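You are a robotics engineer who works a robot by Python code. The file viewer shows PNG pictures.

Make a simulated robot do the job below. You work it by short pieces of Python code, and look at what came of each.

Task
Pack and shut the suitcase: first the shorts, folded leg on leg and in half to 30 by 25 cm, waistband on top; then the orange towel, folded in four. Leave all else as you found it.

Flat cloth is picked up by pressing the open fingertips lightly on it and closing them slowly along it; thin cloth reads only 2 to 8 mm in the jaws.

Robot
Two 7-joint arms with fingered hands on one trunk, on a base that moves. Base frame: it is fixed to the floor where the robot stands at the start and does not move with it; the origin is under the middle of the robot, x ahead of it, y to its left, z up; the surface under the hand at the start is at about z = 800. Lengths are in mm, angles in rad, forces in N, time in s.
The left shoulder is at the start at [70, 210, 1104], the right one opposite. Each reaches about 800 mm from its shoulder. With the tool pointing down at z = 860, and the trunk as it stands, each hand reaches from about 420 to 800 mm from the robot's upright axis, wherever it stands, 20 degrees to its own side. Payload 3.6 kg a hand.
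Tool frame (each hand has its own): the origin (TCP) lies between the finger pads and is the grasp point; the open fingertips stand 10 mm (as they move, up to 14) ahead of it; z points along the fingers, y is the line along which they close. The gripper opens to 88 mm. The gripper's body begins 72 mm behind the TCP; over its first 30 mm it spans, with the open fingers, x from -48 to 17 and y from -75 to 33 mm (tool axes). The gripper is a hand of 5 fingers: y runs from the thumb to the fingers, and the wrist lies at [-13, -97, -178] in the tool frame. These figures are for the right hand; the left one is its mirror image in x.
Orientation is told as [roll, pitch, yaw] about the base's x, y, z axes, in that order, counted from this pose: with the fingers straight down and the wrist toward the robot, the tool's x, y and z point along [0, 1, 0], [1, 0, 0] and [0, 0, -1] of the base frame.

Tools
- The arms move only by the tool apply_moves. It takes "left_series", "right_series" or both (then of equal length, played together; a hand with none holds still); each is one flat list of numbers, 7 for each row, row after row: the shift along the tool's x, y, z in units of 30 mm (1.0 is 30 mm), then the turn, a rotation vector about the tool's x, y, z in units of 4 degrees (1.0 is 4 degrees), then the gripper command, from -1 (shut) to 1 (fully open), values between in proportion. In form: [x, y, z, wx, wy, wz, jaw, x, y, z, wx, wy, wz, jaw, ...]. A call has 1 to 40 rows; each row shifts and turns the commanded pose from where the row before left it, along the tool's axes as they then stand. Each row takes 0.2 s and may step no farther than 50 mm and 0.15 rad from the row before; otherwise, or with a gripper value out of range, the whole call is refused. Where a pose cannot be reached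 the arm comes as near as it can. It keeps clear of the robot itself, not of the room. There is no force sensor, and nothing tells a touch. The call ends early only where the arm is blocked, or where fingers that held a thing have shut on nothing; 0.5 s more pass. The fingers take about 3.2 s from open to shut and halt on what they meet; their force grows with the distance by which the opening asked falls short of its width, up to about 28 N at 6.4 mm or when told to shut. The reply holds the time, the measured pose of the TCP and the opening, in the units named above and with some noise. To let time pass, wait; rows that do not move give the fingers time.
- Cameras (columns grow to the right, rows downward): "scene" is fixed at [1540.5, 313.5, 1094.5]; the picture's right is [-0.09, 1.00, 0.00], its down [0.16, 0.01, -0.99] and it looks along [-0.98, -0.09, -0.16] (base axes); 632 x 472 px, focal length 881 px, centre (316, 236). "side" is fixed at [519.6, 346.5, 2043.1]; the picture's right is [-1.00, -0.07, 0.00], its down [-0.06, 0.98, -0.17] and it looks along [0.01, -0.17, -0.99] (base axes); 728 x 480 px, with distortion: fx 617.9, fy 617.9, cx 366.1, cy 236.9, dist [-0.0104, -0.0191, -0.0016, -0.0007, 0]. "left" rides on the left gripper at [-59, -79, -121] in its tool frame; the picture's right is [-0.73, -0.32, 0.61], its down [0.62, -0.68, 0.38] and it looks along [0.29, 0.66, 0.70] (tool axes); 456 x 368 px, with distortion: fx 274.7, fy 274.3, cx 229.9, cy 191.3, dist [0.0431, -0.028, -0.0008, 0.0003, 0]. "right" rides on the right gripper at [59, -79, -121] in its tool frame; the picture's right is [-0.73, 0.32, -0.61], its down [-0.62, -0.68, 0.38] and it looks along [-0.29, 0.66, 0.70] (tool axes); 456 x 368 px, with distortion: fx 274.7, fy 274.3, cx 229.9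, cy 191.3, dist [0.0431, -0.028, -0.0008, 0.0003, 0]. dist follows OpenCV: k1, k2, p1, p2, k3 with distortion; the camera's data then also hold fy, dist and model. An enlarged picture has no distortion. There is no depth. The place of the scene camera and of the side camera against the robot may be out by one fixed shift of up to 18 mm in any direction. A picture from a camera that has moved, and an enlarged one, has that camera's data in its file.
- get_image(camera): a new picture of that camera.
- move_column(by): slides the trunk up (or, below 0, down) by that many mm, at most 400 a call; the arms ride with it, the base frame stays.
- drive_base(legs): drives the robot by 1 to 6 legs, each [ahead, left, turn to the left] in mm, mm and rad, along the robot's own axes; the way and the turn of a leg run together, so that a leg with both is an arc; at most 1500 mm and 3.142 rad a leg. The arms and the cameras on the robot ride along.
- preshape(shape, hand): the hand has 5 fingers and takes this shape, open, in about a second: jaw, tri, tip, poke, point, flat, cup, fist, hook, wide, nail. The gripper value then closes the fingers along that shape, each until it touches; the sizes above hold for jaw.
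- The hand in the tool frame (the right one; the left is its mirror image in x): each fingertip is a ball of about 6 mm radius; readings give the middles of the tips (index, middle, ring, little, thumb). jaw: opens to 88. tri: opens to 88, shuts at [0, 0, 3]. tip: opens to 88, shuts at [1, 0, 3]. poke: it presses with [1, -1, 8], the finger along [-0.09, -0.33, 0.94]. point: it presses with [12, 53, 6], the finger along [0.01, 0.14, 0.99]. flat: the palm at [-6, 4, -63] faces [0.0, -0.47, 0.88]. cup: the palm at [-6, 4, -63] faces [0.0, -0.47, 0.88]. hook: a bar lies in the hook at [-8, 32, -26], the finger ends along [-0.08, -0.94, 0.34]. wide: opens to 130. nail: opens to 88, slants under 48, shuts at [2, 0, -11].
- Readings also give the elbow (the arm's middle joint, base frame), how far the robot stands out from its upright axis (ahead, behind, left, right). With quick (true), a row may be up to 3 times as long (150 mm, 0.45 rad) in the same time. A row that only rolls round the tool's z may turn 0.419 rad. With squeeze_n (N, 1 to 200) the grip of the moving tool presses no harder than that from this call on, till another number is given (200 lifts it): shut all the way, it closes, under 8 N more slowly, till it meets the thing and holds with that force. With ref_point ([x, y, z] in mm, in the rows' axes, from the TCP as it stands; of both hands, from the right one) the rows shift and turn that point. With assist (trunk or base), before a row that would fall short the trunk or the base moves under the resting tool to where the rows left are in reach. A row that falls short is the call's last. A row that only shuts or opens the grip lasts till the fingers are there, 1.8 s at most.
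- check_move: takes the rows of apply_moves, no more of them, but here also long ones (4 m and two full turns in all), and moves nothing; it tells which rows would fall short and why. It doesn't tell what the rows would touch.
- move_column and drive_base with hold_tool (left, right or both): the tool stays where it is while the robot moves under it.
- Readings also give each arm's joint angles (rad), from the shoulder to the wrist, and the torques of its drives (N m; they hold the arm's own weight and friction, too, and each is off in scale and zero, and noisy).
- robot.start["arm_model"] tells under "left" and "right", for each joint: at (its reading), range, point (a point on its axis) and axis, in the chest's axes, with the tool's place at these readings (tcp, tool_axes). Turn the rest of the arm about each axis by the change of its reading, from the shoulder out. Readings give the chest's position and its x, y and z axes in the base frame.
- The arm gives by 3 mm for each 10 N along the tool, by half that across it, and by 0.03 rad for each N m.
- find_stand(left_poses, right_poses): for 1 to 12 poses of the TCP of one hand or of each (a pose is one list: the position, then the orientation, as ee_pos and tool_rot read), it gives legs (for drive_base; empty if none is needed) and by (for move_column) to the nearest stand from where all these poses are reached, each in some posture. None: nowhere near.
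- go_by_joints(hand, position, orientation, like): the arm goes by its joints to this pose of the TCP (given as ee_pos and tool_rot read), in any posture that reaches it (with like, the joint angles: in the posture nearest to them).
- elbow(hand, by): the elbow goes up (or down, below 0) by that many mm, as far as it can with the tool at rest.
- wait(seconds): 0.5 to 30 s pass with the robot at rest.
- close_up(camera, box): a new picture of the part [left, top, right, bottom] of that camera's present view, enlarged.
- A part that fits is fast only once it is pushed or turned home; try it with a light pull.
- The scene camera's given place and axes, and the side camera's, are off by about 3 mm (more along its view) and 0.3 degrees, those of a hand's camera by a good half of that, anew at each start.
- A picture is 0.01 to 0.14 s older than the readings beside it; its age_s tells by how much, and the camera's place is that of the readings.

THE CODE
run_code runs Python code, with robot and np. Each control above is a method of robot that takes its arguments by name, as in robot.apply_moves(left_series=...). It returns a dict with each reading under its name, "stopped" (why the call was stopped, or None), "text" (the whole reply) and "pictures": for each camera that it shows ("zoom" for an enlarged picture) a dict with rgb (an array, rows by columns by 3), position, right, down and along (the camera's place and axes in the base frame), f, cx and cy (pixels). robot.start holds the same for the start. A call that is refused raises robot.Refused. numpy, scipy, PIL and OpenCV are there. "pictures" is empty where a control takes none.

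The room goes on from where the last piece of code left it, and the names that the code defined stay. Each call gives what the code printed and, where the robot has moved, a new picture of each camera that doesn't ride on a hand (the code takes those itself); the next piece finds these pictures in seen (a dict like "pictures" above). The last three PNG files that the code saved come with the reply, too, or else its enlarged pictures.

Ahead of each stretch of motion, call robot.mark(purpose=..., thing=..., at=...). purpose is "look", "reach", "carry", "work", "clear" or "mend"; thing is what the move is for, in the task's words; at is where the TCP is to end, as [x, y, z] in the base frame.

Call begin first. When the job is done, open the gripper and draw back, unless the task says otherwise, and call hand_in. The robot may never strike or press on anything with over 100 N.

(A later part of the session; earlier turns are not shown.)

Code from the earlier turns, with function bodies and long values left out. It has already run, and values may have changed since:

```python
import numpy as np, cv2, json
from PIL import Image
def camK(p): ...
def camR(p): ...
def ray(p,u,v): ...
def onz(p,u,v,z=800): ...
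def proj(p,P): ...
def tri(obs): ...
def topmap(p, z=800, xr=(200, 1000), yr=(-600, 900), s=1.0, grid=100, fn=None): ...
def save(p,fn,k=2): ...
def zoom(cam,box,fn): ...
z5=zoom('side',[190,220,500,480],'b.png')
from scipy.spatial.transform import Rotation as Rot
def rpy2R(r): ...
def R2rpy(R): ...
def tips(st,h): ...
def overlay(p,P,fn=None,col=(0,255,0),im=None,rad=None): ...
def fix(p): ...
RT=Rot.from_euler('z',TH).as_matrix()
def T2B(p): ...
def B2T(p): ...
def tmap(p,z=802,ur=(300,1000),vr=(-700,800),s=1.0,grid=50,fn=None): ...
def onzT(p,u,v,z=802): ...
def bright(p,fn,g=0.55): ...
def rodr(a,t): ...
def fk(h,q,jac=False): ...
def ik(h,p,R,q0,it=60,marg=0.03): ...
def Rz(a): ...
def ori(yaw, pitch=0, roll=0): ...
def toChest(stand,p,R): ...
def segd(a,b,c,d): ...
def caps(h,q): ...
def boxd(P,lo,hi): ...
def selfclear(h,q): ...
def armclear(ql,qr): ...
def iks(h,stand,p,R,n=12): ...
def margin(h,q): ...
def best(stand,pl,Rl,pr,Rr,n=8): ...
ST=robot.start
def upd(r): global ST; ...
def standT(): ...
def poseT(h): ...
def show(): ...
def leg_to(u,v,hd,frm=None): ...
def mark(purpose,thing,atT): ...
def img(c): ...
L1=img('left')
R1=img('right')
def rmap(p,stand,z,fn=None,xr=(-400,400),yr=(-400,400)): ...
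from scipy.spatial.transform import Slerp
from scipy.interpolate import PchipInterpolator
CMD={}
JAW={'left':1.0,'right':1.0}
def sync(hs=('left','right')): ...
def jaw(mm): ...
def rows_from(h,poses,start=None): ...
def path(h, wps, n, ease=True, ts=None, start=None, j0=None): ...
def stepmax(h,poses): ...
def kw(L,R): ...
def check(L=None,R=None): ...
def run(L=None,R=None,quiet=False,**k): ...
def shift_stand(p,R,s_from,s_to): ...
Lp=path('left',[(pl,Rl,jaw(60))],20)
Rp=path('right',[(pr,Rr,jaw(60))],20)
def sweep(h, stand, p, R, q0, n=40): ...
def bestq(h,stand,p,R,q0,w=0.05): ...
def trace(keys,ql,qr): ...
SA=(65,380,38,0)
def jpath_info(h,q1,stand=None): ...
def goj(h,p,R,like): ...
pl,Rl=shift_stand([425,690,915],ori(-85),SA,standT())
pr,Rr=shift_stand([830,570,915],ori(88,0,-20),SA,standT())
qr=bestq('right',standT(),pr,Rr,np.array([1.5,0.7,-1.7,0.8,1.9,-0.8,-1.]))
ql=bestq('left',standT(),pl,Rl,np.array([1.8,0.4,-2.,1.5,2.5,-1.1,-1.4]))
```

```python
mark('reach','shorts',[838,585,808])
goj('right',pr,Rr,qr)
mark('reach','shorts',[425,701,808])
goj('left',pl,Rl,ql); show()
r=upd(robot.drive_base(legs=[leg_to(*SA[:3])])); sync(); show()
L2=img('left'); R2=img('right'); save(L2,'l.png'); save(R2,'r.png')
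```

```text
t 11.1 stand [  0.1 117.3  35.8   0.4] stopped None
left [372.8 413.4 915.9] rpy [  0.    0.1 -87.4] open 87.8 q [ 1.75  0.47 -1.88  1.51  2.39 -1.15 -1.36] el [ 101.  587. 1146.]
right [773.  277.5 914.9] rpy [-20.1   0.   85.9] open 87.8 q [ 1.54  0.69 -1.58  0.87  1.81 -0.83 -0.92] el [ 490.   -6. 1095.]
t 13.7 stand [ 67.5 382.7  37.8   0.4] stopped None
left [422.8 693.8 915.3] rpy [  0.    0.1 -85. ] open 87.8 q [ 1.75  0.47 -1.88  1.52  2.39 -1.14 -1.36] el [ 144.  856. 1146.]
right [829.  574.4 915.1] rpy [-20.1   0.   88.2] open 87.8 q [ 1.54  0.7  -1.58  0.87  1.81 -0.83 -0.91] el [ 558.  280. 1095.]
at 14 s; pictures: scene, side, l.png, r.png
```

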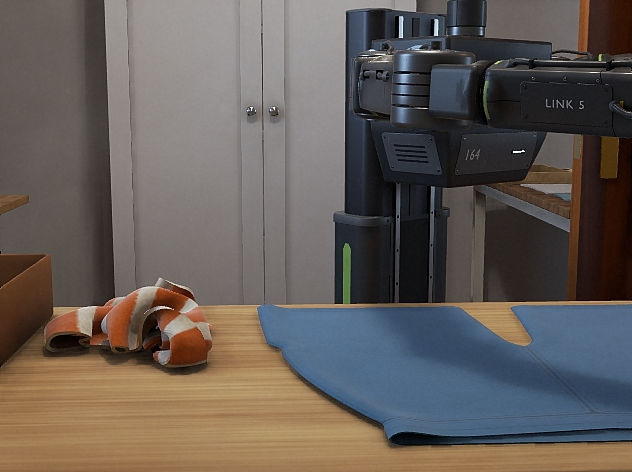

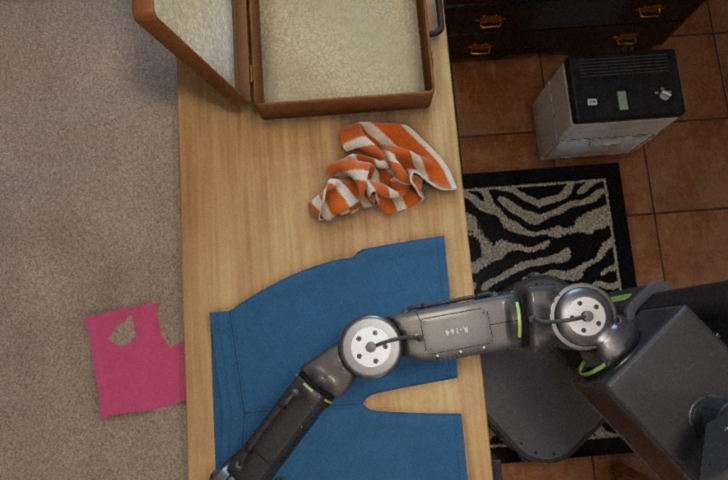

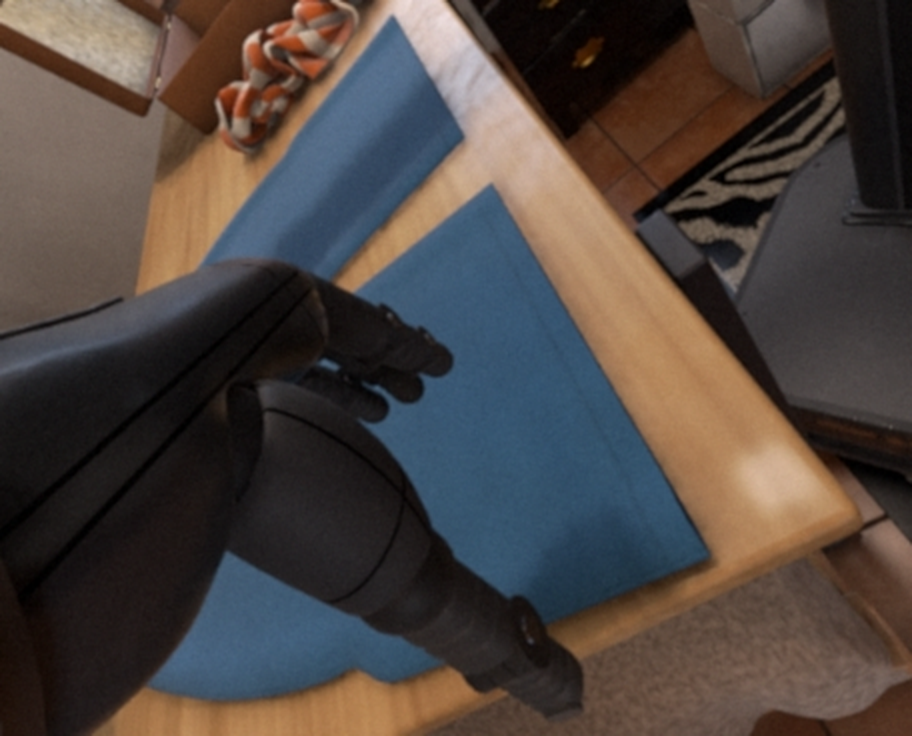

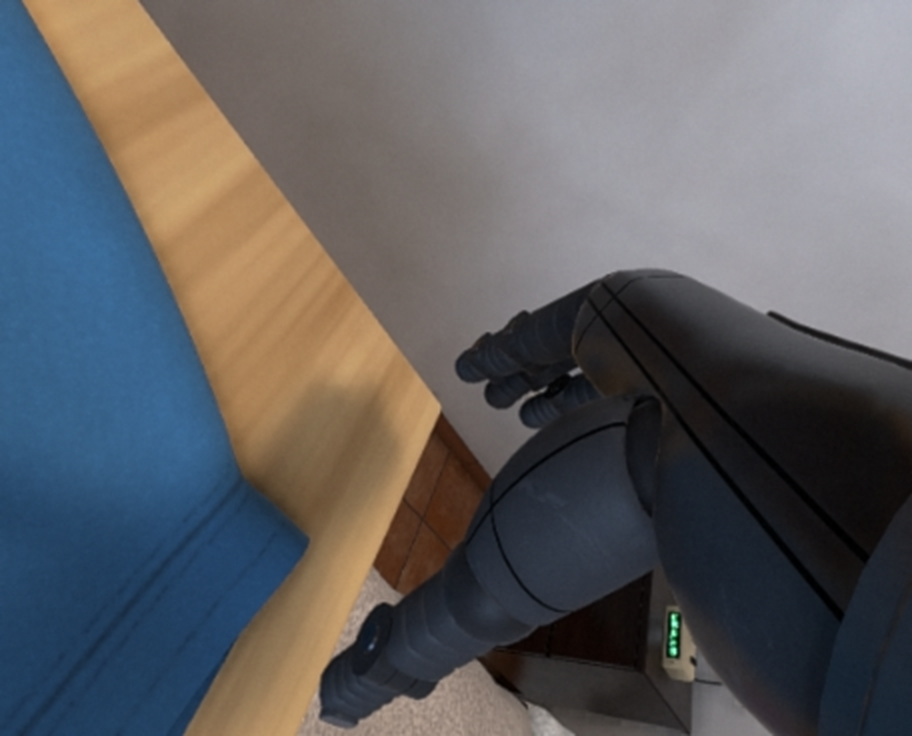

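```python
def triT(obs):
    X,e=tri([(fix(p),u,v) for p,u,v in obs]); return np.round(B2T(X),1),e
print('hem corner',triT([(L1,618/2,219/2),(L2,711/2,556/2)]))
print('table corner',triT([(L1,608/2,277/2),(L2,863/2,520/2)]))
print('far table corner',triT([(R1,513/2,153/2),(R2,441/2,409/2)]))
print('waist corner',triT([(R1,545/2,246/2),(R2,309/2,541/2)]))
print('wb corner',triT([(R1,515/2,246/2),(R2,244/2,479/2)]))
print('hemLi',triT([(z5,578,355),(L2,492/2,183/2)]))
print('hemRo',triT([(z5,545,29),(L2,393/2,15/2)]))
for z in (800,805): print(z,onzT(L2,711/2,556/2,z),onzT(L2,560/2,622/2,z),onzT(L2,863/2,520/2,z),onzT(R2,441/2,409/2,z),onzT(R2,309/2,541/2,z),onzT(R2,244/2,479/2,z))
Image.fromarray(np.hstack([tmap(L2,804,(330,630),(500,800),2,25),tmap(R2,808,(680,980),(450,750),2,25)])).save('a.png')
zs=fix(zoom('side',[290,95,480,240],'b.png')); zsc=fix(zoom('side',[110,0,470,150],'c.png'))
```

```text
hem corner (array([397.2, 707.1, 809. ]), [array([-0.4,  0.6]), array([-1.5, -0.5])])
table corner (array([348.7, 715.7, 802.4]), [array([-0.8,  0.9]), array([-3.4, -1. ])])
far table corner (array([930.1, 716.8, 795.2]), [array([-0.1,  0.9]), array([ 1.2, -0.8])])
waist corner (array([869.9, 581.2, 817.2]), [array([0. , 0.1]), array([ 0.2, -0.3])])
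wb corner (array([833.3, 587.3, 808.3]), [array([0.1, 0.3]), array([ 0.4, -0.6])])
hemLi (array([396.5, 424.8, 805.7]), [array([0., 0.]), array([-0.,  0.])])
hemRo (array([398.1,  74.9, 811.8]), [array([ 1.1, -0.2]), array([-0.4,  0.6])])
800 [397.9 705.6 800. ] [468.9 702.3 800. ] [347.3 716.7 800. ] [924.3 709.3 800. ] [882.5 588.4 800. ] [837.6 590.4 800. ]
805 [397.1 706.9 805. ] [466.5 703.7 805. ] [347.5 717.8 805. ] [919.7 704.2 805. ] [878.8 586.2 805. ] [835.  588.2 805. ]
at 14 s; pictures: a.png, b.png, c.png
```

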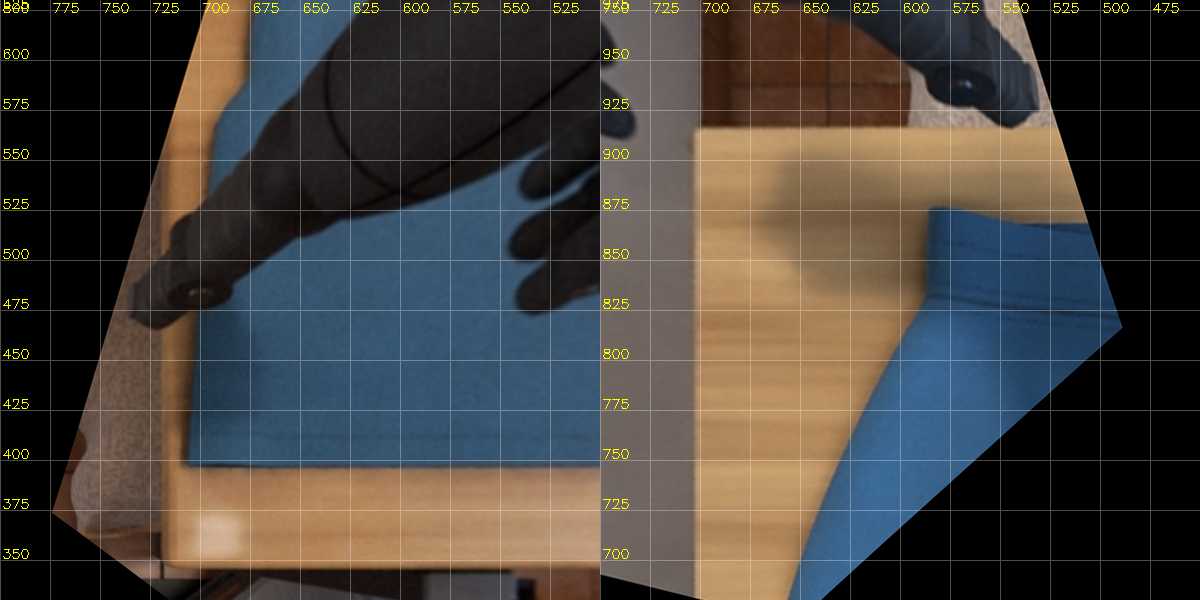

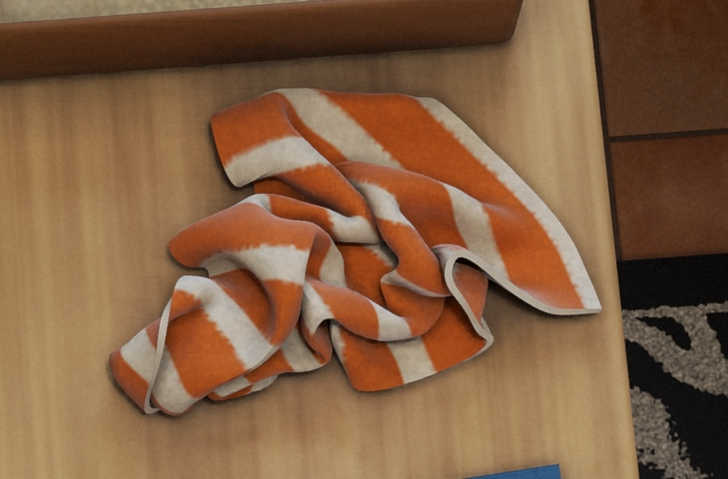

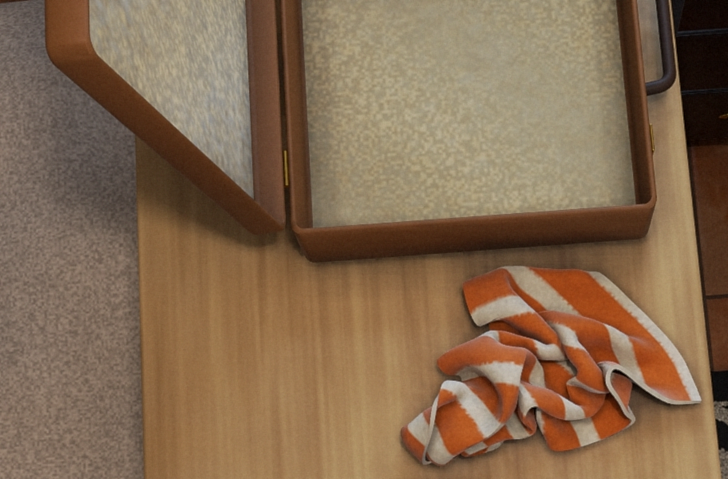

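```python
RA=ori(-86); RB=ori(88,0,-20)
Lp=path('left',[([424,698,820],RA,jaw(44))],9); Rp=path('right',[([843,584,820],RB,jaw(44))],9)
c=robot.check_move(**kw(Lp,Rp)); print(c['text'])
if 'fall short' not in c['text']:
    run(Lp,Rp)
def tipsT(h): return np.round(B2T(tips(ST,h)),1)
for h in ('left','right'): print(ST[h+'_fingertips'],ST[h+'_joint torques']); print(tipsT(h))
def handzoom(fn='a.png',hs=('left','right'),half=70):
    ims=[];out={}
    for h in hs:
        cx=268 if h=='left' else 190; cy=262
        p=zoom(h,[cx-half*1.24,cy-half,cx+half*1.24,cy+half],fn); out[h]=p
        ims.append(np.array(Image.fromarray((255*(p['rgb']/255.)**0.75).astype(np.uint8)).resize((730,589),Image.LANCZOS)))
    Image.fromarray(np.hstack(ims)).save(fn); return out
handzoom(half=90);
```

```text
every row is in reach
left fingertips at the last pose, as now bent (base frame): [[329.0, 701.0, 818.0], [343.0, 703.0, 817.0], [357.0, 706.0, 820.0], [369.0, 711.0, 836.0], [314.0, 799.0, 819.0]]
right fingertips at the last pose, as now bent (base frame): [[745.0, 743.0, 816.0], [758.0, 746.0, 820.0], [770.0, 747.0, 828.0], [777.0, 746.0, 847.0], [759.0, 645.0, 819.0]]
left off [0.1 0.2 0.1] [-0.1 -0.1  0. ]
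right off [-0.6  0.7 -0.3] [-0.  -0.1  0.2]
t 16.8 stand [ 67.5 382.7  37.8   0.2] stopped None
left [424.1 698.2 820.1] rpy [  0.1  -0.1 -86. ] open 44.5 q [ 1.56  0.43 -1.92  1.42  2.31 -1.06 -1.48] el [ 157.  853. 1092.]
right [842.4 584.7 819.7] rpy [-20.1   0.   88.2] open 44.5 q [ 1.34  0.5  -1.45  0.5   1.89 -0.77 -1.21] el [ 543.  336. 1042.]
[[-5.0, 28.5, 2.7], [8.9, 28.2, 3.3], [22.8, 28.2, 0.3], [36.5, 30.3, -9.5], [0.3, -28.7, 2.8]] [13.58, -0.1, 4.89, 0.0, 0.38, -0.17, 0.03]
[[421.1 669.5 817.4]
 [434.9 670.7 816.9]
 [448.8 671.7 819.9]
 [462.6 670.6 829.7]
 [422.4 726.9 817.2]]
[[5.2, 28.1, 3.2], [-8.8, 28.1, 2.3], [-22.6, 28.1, 0.3], [-35.7, 29.9, -10.0], [-0.2, -28.8, 2.6]] [21.92, 0.71, 2.9, 0.05, 0.23, 0.58, -0.07]
[[839.5 612.9 814.9]
 [852.3 612.5 820.6]
 [864.6 612.1 827.2]
 [873.4 613.6 841.4]
 [842.5 555.9 817.3]]
at 17 s; pictures: scene, side, a.png
```

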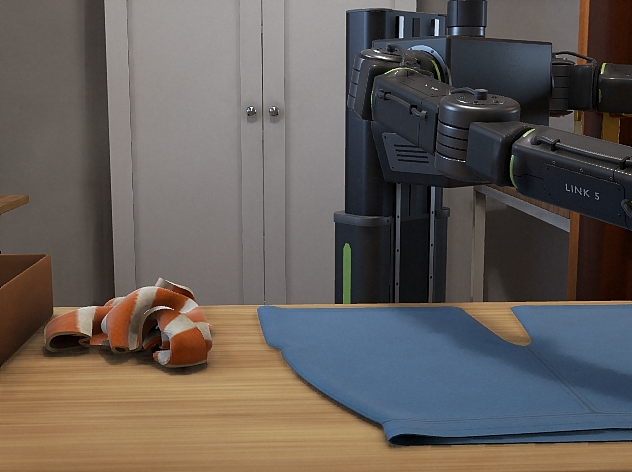

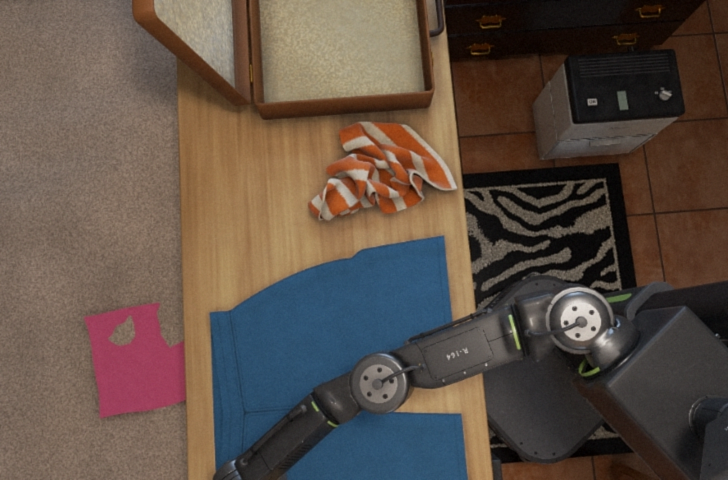

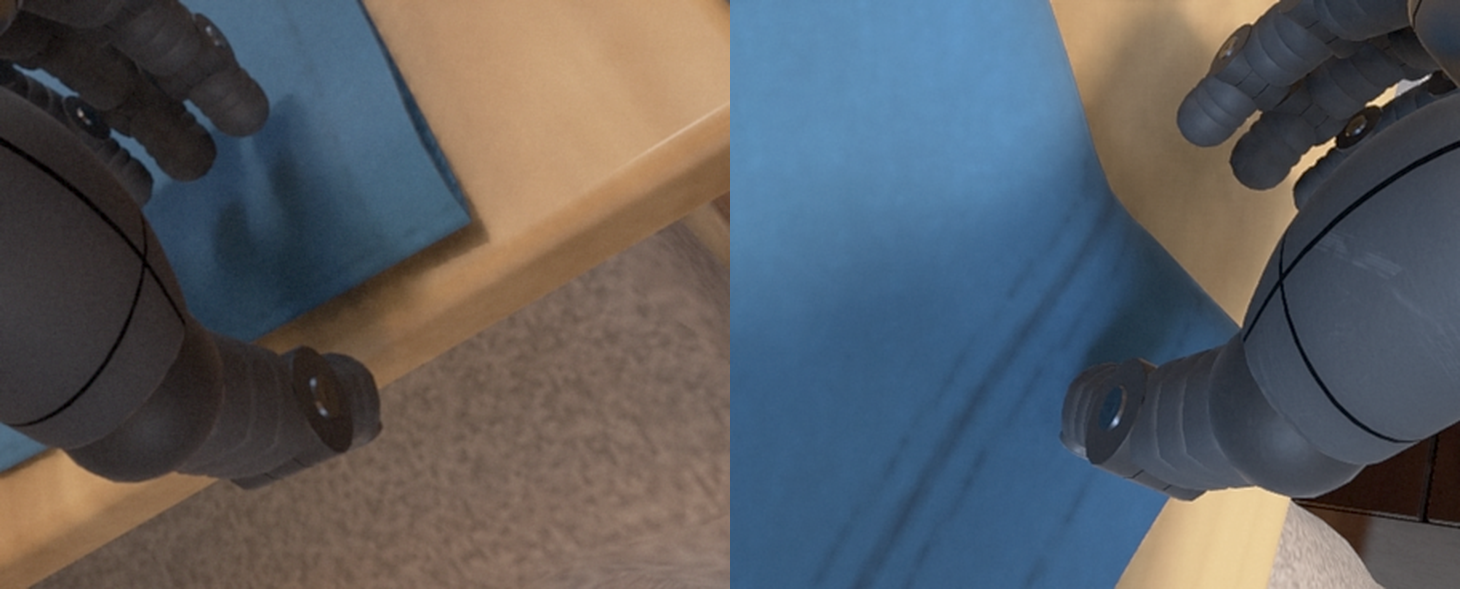

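```python
def step(h,d=(0,0,0),j=None,n=1,R=None,ease=False):
    p,R0_=CMD[h]; return path(h,[(p+np.array(d,float),R0_ if R is None else R,JAW[h] if j is None else j)],n,ease=ease)
run(step('left',(0,0,-10.5),n=3),step('right',(0,0,-10),n=3))
for h in ('left','right'): print(ST[h+'_fingertips'],ST[h+'_joint torques']); print(tipsT(h))
handzoom(half=90);
```

```text
left off [ 0.1 -0.2  2.3] [-0.3 -0.2  0. ]
right off [-0.9  1.2  1.8] [-0.  -0.1  0.2]
t 17.9 stand [ 67.5 382.7  37.8   0.3] stopped None
left [424.1 697.8 811.8] rpy [  0.2  -0.3 -86. ] open 44.2 q [ 1.54  0.43 -1.92  1.4   2.3  -1.05 -1.49] el [ 158.  851. 1085.]
right [842.1 585.2 811.8] rpy [-20.1   0.   88.2] open 44.2 q [ 1.32  0.46 -1.43  0.44  1.9  -0.77 -1.26] el [ 539.  344. 1037.]
[[-5.1, 27.0, 3.5], [8.7, 27.4, 2.8], [22.8, 28.2, 0.3], [36.5, 30.3, -9.5], [0.3, -28.7, 2.8]] [11.08, -0.45, 3.47, -0.18, 0.1, -0.21, -0.04]
[[420.9 670.5 808.4]
 [434.7 671.1 809.2]
 [448.9 671.3 811.7]
 [462.6 670.2 821.6]
 [422.4 726.5 808.9]]
[[5.2, 28.1, 3.2], [-8.8, 28.1, 2.3], [-22.6, 28.1, 0.3], [-35.7, 29.9, -10.0], [-0.5, -28.4, 2.3]] [19.4, -0.11, 2.38, -0.1, 0.36, 0.36, -0.17]
[[839.2 613.4 807. ]
 [852.1 613.  812.7]
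 [864.3 612.6 819.3]
 [873.1 614.1 833.5]
 [842.5 556.8 809.8]]
at 18 s; pictures: scene, side, a.png
```

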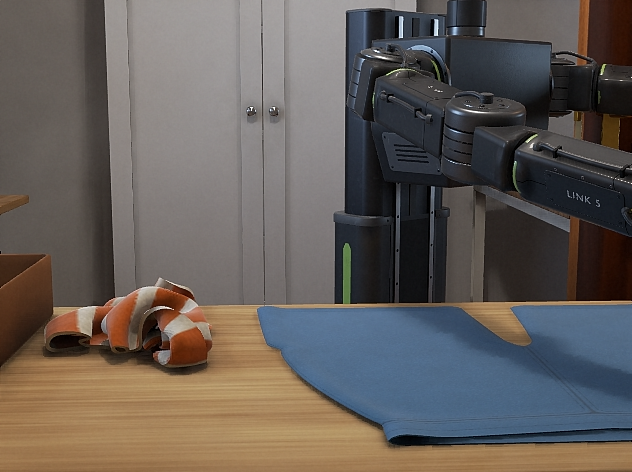

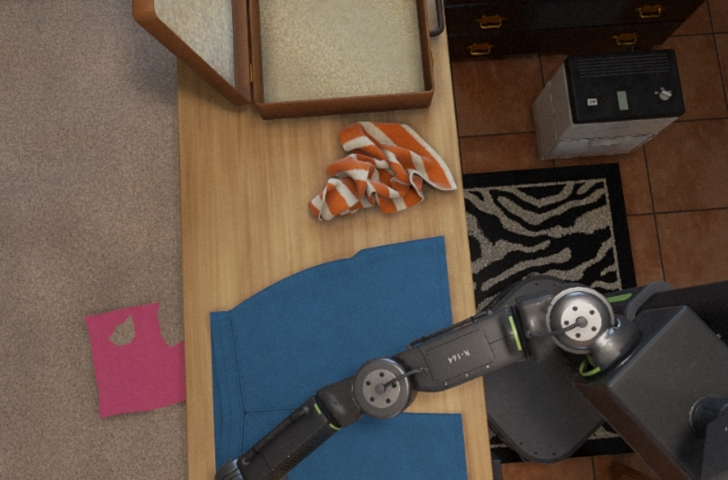

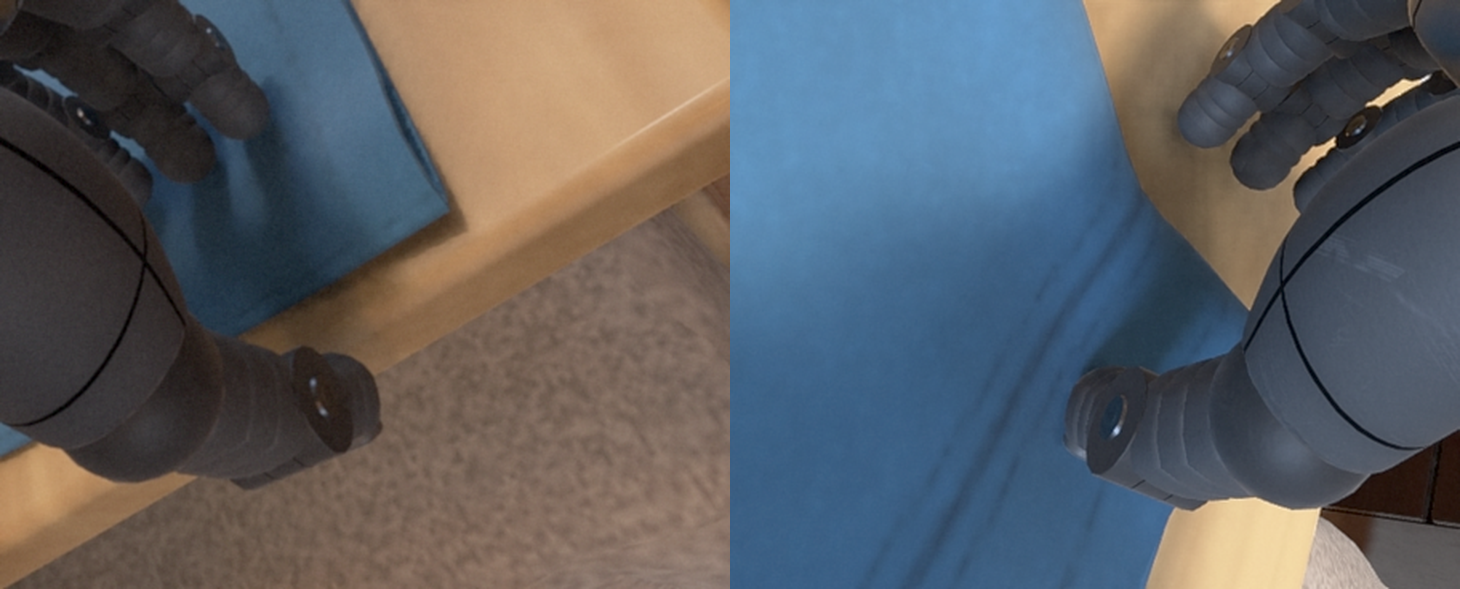

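```python
mark('work','shorts',[424,678,810])
def closing(h,d,n=8,hold=3):
    p,R=CMD[h]; out=[]; j0=JAW[h]
    for i in range(1,n+1): out.append((p+np.array(d,float)*i/n,R,j0+(-1-j0)*i/n))
    return out+[out[-1]]*hold
yA=RA[:,1]; yB=RB[:,1]
run(closing('left',yA*20),closing('right',-yB*20+[0,0,-0.5]))
for h in ('left','right'): print(ST[h+'_fingertips'],ST[h+'_joint torques']); print(tipsT(h))
handzoom(half=70);
```

```text
left off [-0.3 -0.9  2.2] [ 0.  -0.2 -0.1]
right off [-0.8  0.7  3.3] [ 0.2 -0.2  0.1]
t 20.8 stand [ 67.5 382.7  37.8   0. ] stopped None
left [425.1 677.2 811.7] rpy [  0.2   0.  -86.1] open 0.0 q [ 1.56  0.4  -1.94  1.44  2.3  -1.01 -1.45] el [ 165.  847. 1089.]
right [841.5 564.7 812.8] rpy [-20.2  -0.2  88.1] open 0.0 q [ 1.31  0.58 -1.44  0.6   1.87 -0.74 -1.19] el [ 547.  311. 1037.]
[[-5.0, -0.8, 2.1], [8.2, 1.6, 1.8], [23.3, -2.6, 1.2], [34.6, 0.1, -10.1], [2.0, 2.0, 1.1]] [11.19, 0.45, 3.1, -0.31, -0.07, -0.05, 0.01]
[[420.1 677.7 809.6]
 [433.4 676.2 809.9]
 [448.2 681.4 810.6]
 [459.6 679.4 821.9]
 [427.2 675.3 810.6]]
[[4.9, 7.3, 5.5], [-10.2, 1.3, 3.7], [-24.2, -1.1, 1.2], [-36.3, 0.4, -9.8], [-0.5, 1.6, 1.9]] [14.34, 0.0, 2.1, 0.41, 0.0, -0.23, -0.05]
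[[839.  572.1 806. ]
 [852.4 565.6 812.9]
 [864.6 562.8 820. ]
 [872.2 564.  834.5]
 [842.7 566.3 811.2]]
at 21 s; pictures: scene, side, a.png
```

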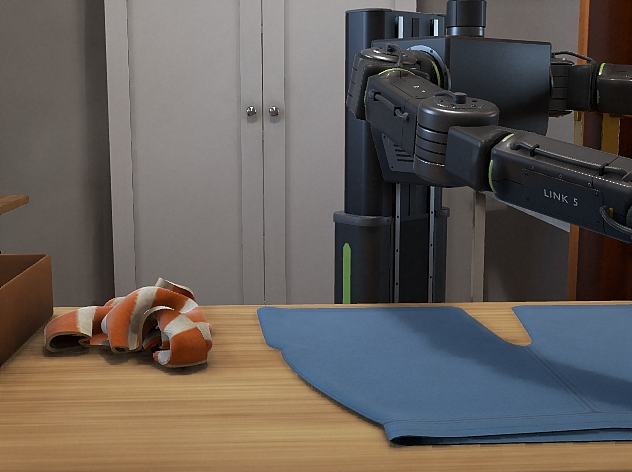

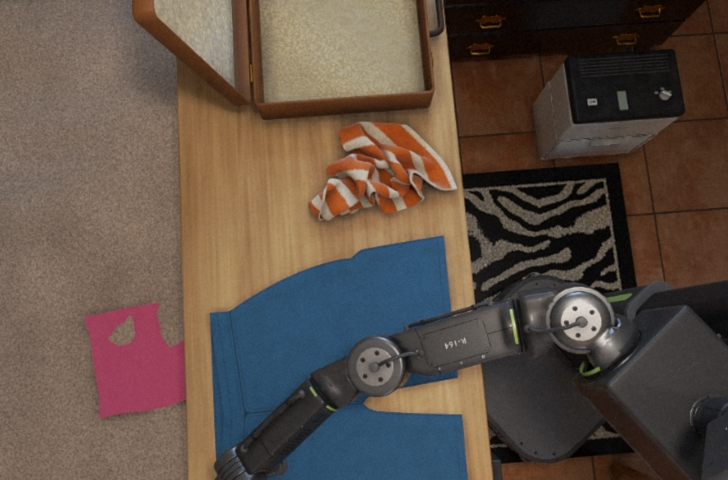

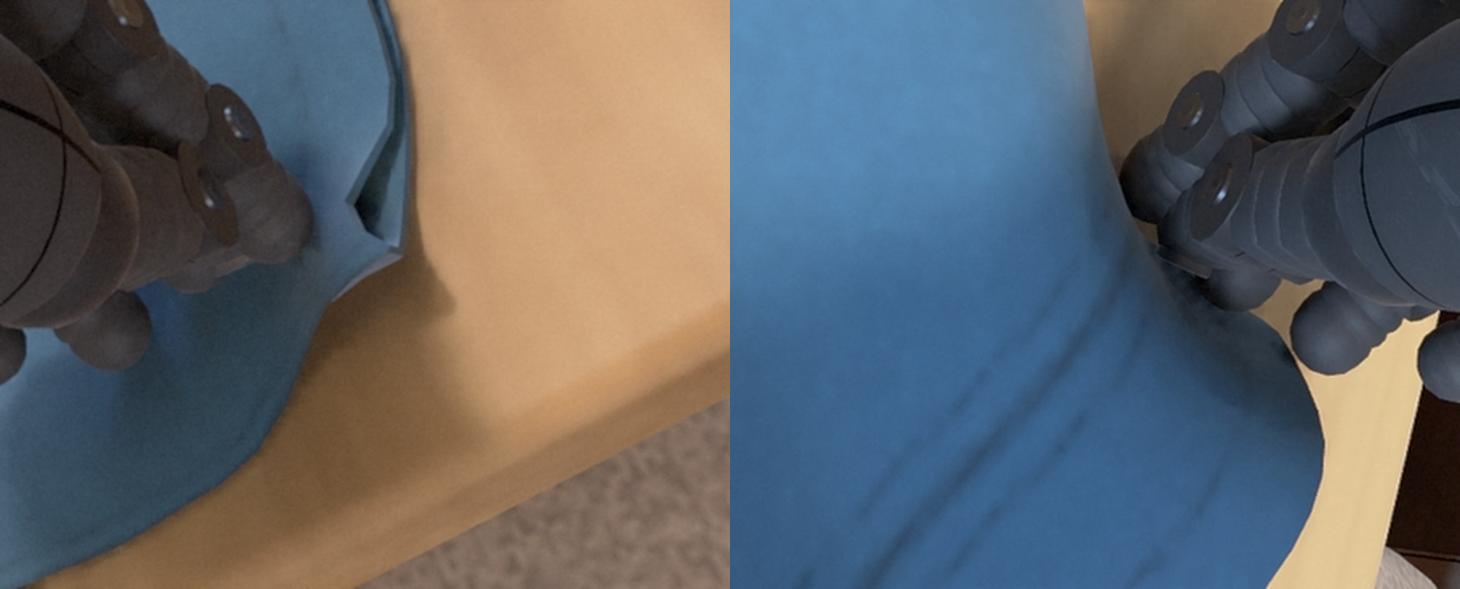

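```python
mark('mend','shorts',[426,660,810])
RA=ori(-86,0.7); RB=ori(88,1.4,-15)
pl=CMD['left'][0]; pr=CMD['right'][0]
Lp=path('left',[(pl+[0,0,16],CMD['left'][1],jaw(8)),([427,660,828],RA,jaw(66))],13,ts=[0.2,1])
Rp=path('right',[(pr+[0,0,22],CMD['right'][1],jaw(8)),([842,546,832],RB,jaw(66))],13,ts=[0.2,1])
c=robot.check_move(**kw(Lp,Rp)); print(c['text'][:200])
if 'fall short' not in c['text']:
    run(Lp,Rp)
for h in ('left','right'): print(ST[h+'_fingertips'],ST[h+'_joint torques']); print(tipsT(h))
Z=handzoom(half=100)
L3=img('left'); R3=img('right')
Image.fromarray(np.hstack([tmap(L3,805,(330,630),(500,800),2,25),tmap(R3,808,(680,980),(450,750),2,25)])).save('b.png')
```

```text
every row is in reach
left fingertips at the last pose, as now bent (base frame): [[327.0, 714.0, 826.0], [340.0, 712.0, 825.0], [354.0, 720.0, 827.0], [366.0, 720.0, 838.0], [335.0, 710.0, 827.0]]
ri
left off [ 0.   0.5 -0.2] [0.2 0.1 0. ]
right off [-0.   0.9  0.2] [-0.2 -0.1 -0.1]
t 24.4 stand [ 67.5 382.7  37.8   0. ] stopped None
left [427.  660.5 827.8] rpy [ -0.1  -0.5 -86. ] open 65.5 q [ 1.6   0.39 -1.94  1.49  2.32 -0.99 -1.4 ] el [ 169.  845. 1101.]
right [842.  546.9 832.2] rpy [-15.1  -1.2  87.9] open 65.5 q [ 1.35  0.61 -1.46  0.58  1.98 -0.85 -1.22] el [ 551.  301. 1049.]
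[[-5.1, 37.4, 4.8], [8.8, 39.2, 3.3], [22.8, 38.8, 0.4], [36.5, 40.0, -12.2], [-0.9, -39.2, 3.2]] [13.13, -0.55, 4.86, -0.03, 0.4, -0.13, 0.01]
[[424.5 622.8 823.3]
 [438.5 622.  824.8]
 [452.5 623.4 827.7]
 [466.3 623.2 840.3]
 [423.4 699.5 824.2]]
[[5.1, 38.5, 2.1], [-9.9, 39.0, 3.0], [-22.8, 38.6, -0.1], [-35.7, 39.3, -11.9], [0.0, -39.4, 2.9]] [21.39, 1.17, 3.03, 0.17, 0.38, 0.43, -0.1]
[[839.  585.6 829.7]
 [853.7 585.5 832.7]
 [865.3 584.5 839.1]
 [874.7 584.5 853.8]
 [841.3 507.5 828.6]]
at 24 s; pictures: scene, side, a.png, b.png
```

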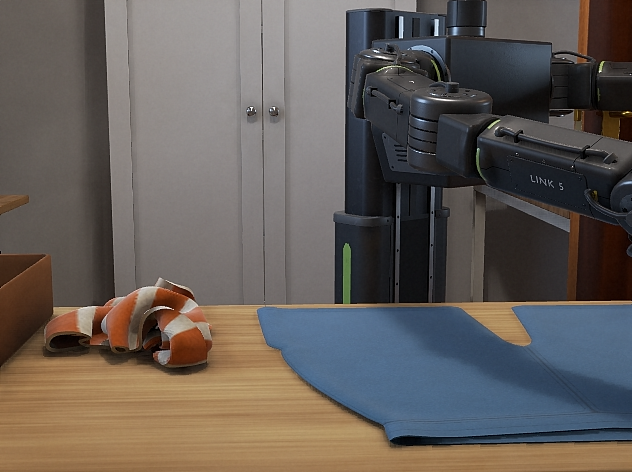

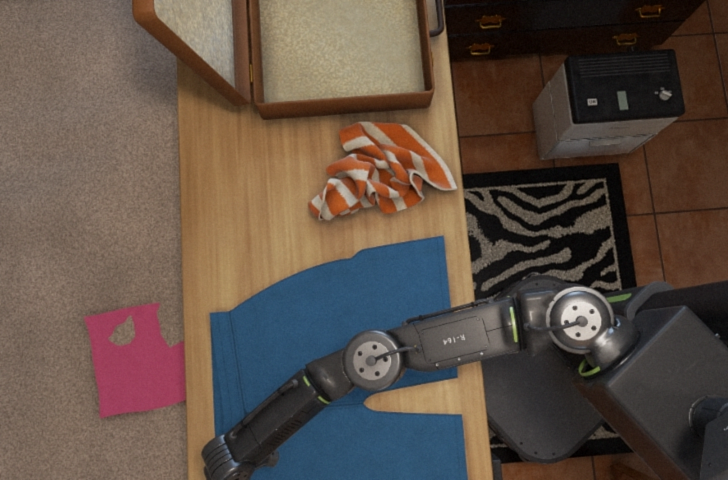

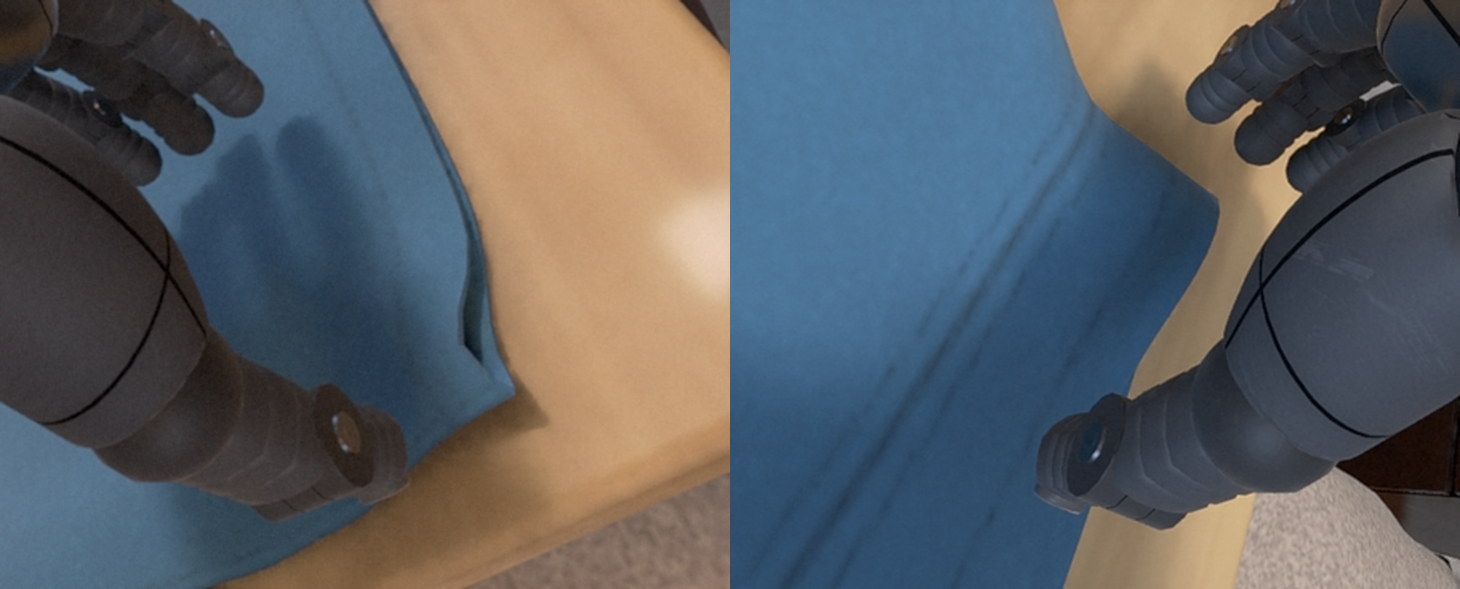

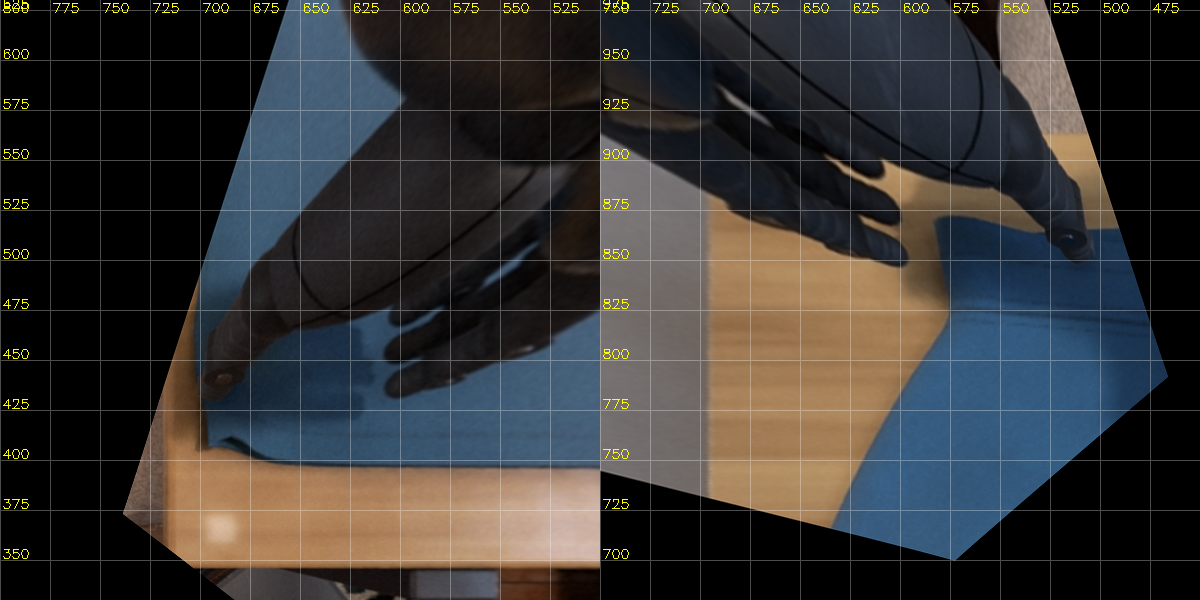

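```python
RB=ori(88,0.7,-15)
Lp=path('left',[([428,648,820],RA,jaw(66)),([428,647,808.3],RA,jaw(66))],5,ts=[0.5,1])
Rp=path('right',[([846,531,824],RB,jaw(66)),([846,530,808.6],RB,jaw(66))],5,ts=[0.5,1])
run(Lp,Rp)
for h in ('left','right'): print(ST[h+'_fingertips'],ST[h+'_joint torques']); print(tipsT(h))
handzoom('a.png',half=90)
run(step('left',j=jaw(30),n=8),step('right',j=jaw(30),n=8,R=ori(88,1.4,-15)))
for h in ('left','right'): print(ST[h+'_fingertips'],ST[h+'_joint torques']); print(tipsT(h))
handzoom('b.png',half=90);
```

```text
left off [-0.2  0.   3.1] [ 0.  -0.2  0.1]
right off [-0.6  0.5  3. ] [ 0.2 -0.1 -0.2]
t 26.0 stand [ 67.6 382.8  37.8   0.3] stopped None
left [427.8 647.  811.4] rpy [  0.2  -0.7 -85.9] open 65.2 q [ 1.56  0.36 -1.94  1.48  2.3  -0.95 -1.39] el [ 175.  840. 1090.]
right [845.4 530.5 811.6] rpy [-15.1  -0.9  87.8] open 66.2 q [ 1.31  0.6  -1.41  0.5   2.   -0.86 -1.31] el [ 548.  305. 1038.]
[[-5.1, 37.4, 4.8], [9.5, 37.9, 3.6], [22.8, 38.8, 0.4], [36.5, 40.0, -12.2], [0.4, -40.4, 1.8]] [9.72, -0.28, 2.84, 0.39, -0.02, -0.29, -0.04]
[[425.4 609.3 807. ]
 [440.  609.9 808.3]
 [453.3 610.  811.6]
 [467.  609.9 824.2]
 [425.3 687.3 809.1]]
[[4.3, 39.0, 3.1], [-9.9, 39.0, 3.0], [-22.8, 38.6, -0.1], [-35.7, 39.3, -11.9], [-1.5, -38.1, 2.3]] [15.18, 0.06, 1.58, -0.23, -0.13, -0.09, -0.07]
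[[843.6 569.7 808.1]
 [857.3 569.1 811.9]
 [868.9 568.2 818.2]
 [878.3 568.3 833. ]
 [846.  492.4 809.2]]
left off [ 0.4 -0.4  2.3] [ 0.  -0.1  0.1]
right off [-0.5  0.9  2.8] [-0.  -0.  -0.2]
t 28.3 stand [ 67.5 382.7  37.8   0.1] stopped None
left [428.4 646.6 810.6] rpy [  0.1  -0.7 -85.9] open 20.2 q [ 1.56  0.36 -1.94  1.48  2.3  -0.95 -1.39] el [ 176.  839. 1089.]
right [845.5 530.9 811.4] rpy [-15.   -1.4  87.8] open 20.0 q [ 1.3   0.6  -1.4   0.5   2.   -0.86 -1.32] el [ 548.  305. 1037.]
[[-5.4, 13.4, 2.3], [10.0, 15.8, 1.8], [23.2, 15.3, 0.1], [35.7, 17.3, -10.0], [-1.2, 1.5, -4.3]] [10.99, 0.6, 2.89, 0.37, -0.03, -0.59, 0.06]
[[424.  632.8 808.5]
 [439.5 631.5 809. ]
 [452.7 633.  810.7]
 [465.3 632.  820.9]
 [427.3 645.  814.9]]
[[4.8, 12.2, 1.0], [-9.6, 14.0, 0.7], [-23.0, 14.1, -0.4], [-36.2, 15.3, -9.7], [1.3, -1.9, -2.7]] [15.13, 1.48, 1.93, 0.34, -0.42, 0.22, -0.19]
[[841.6 543.3 809.5]
 [855.5 544.5 813.5]
 [868.1 544.  818.1]
 [878.5 544.5 830.5]
 [843.5 529.1 813.6]]
at 29 s; pictures: scene, side, a.png, b.png
```

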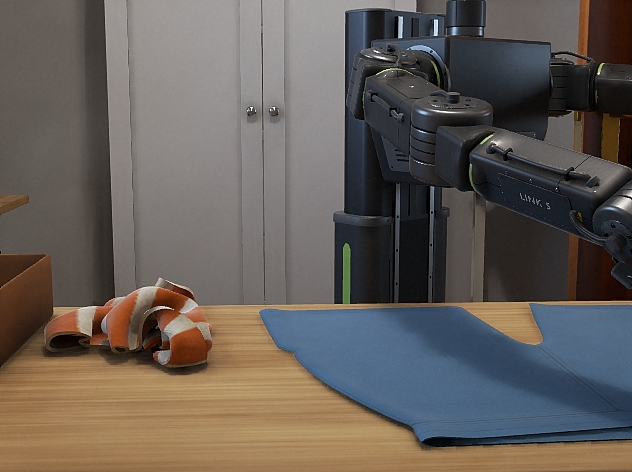

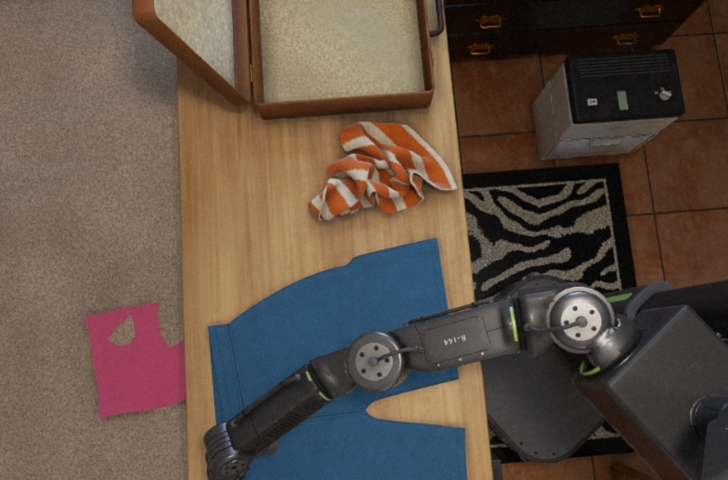

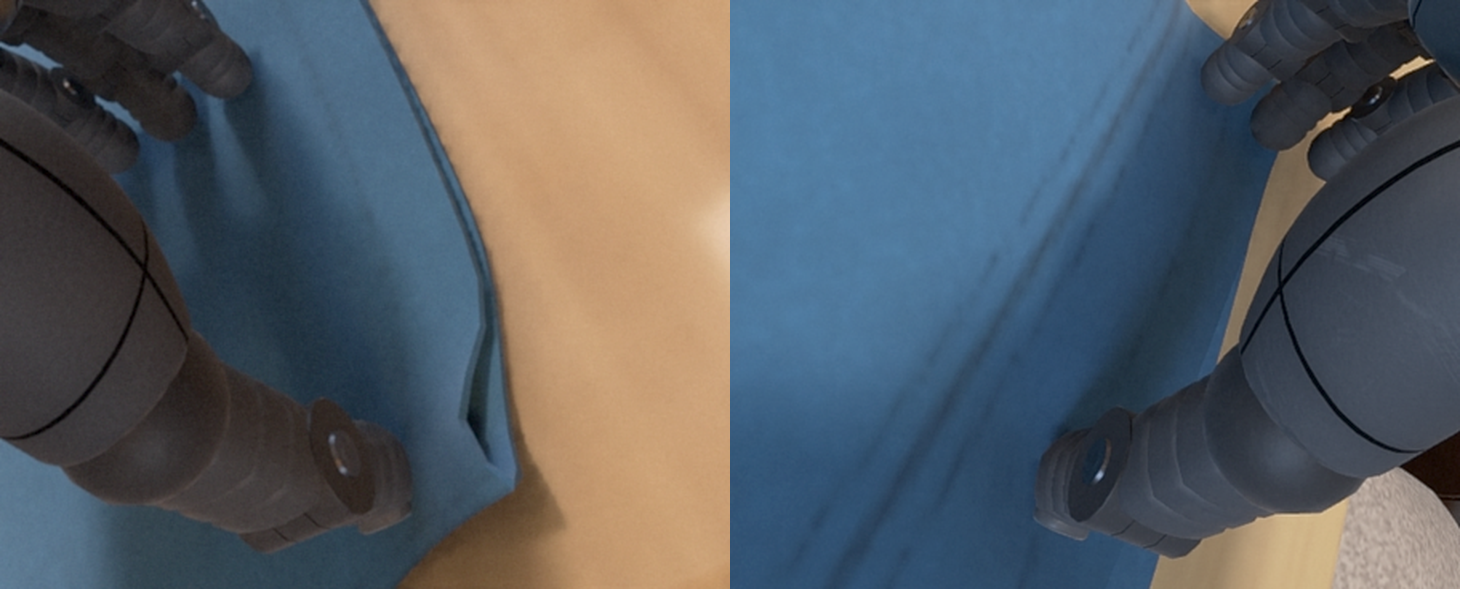

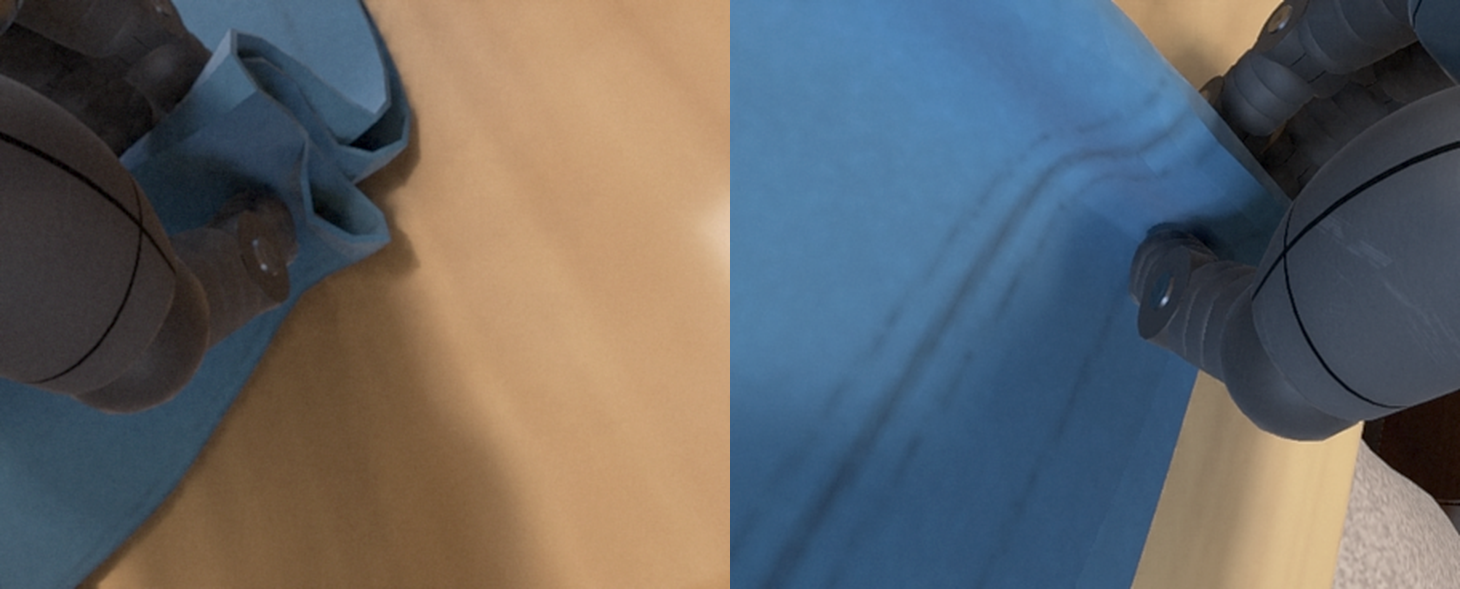

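```python
mark('work','shorts',[428,600,880])
run(step('left',j=-1,n=4)+step('left',j=-1,n=1)*2,step('right',j=-1,n=4)+step('right',j=-1,n=1)*2)
for h in ('left','right'): print(ST[h+'_fingertips'],ST[h+'_joint torques']); print(tipsT(h))
handzoom('a.png',half=70)
tmap(img('side'),804,(330,950),(0,560),1.6,25,'b.png');
```

```text
left off [-0.8 -0.5  3.6] [ 0.  -0.1  0. ]
right off [-1.   0.5  4.3] [-0.  -0.  -0.2]
t 31.7 stand [ 67.5 382.7  37.8   0.1] stopped None
left [427.2 646.5 811.9] rpy [  0.1  -0.7 -86. ] open 7.0 q [ 1.56  0.36 -1.94  1.48  2.3  -0.95 -1.39] el [ 175.  839. 1090.]
right [845.  530.5 812.9] rpy [-15.   -1.4  87.8] open 8.2 q [ 1.3   0.6  -1.4   0.5   2.   -0.86 -1.32] el [ 548.  304. 1037.]
[[-5.4, 11.6, 3.2], [10.6, 8.8, 2.3], [22.9, 4.4, 1.0], [36.4, 5.4, -9.7], [-1.6, -2.2, -1.2]] [10.13, -0.09, 2.78, -0.76, -0.19, -0.14, -0.04]
[[422.6 634.5 808.8]
 [438.4 638.5 809.7]
 [450.4 643.7 811. ]
 [463.9 643.8 821.7]
 [425.5 648.6 813.1]]
[[6.2, 11.9, 2.8], [-9.4, 9.9, 3.5], [-22.9, 6.3, -0.8], [-36.1, 7.9, -10.3], [2.6, -2.3, -0.9]] [13.88, 0.13, 1.21, 0.21, -0.42, -0.04, -0.15]
[[840.2 542.7 808.9]
 [855.4 540.  812.2]
 [867.2 535.8 819.8]
 [877.5 536.7 832.4]
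 [842.2 528.3 813. ]]
at 32 s; pictures: scene, side, a.png, b.png
```

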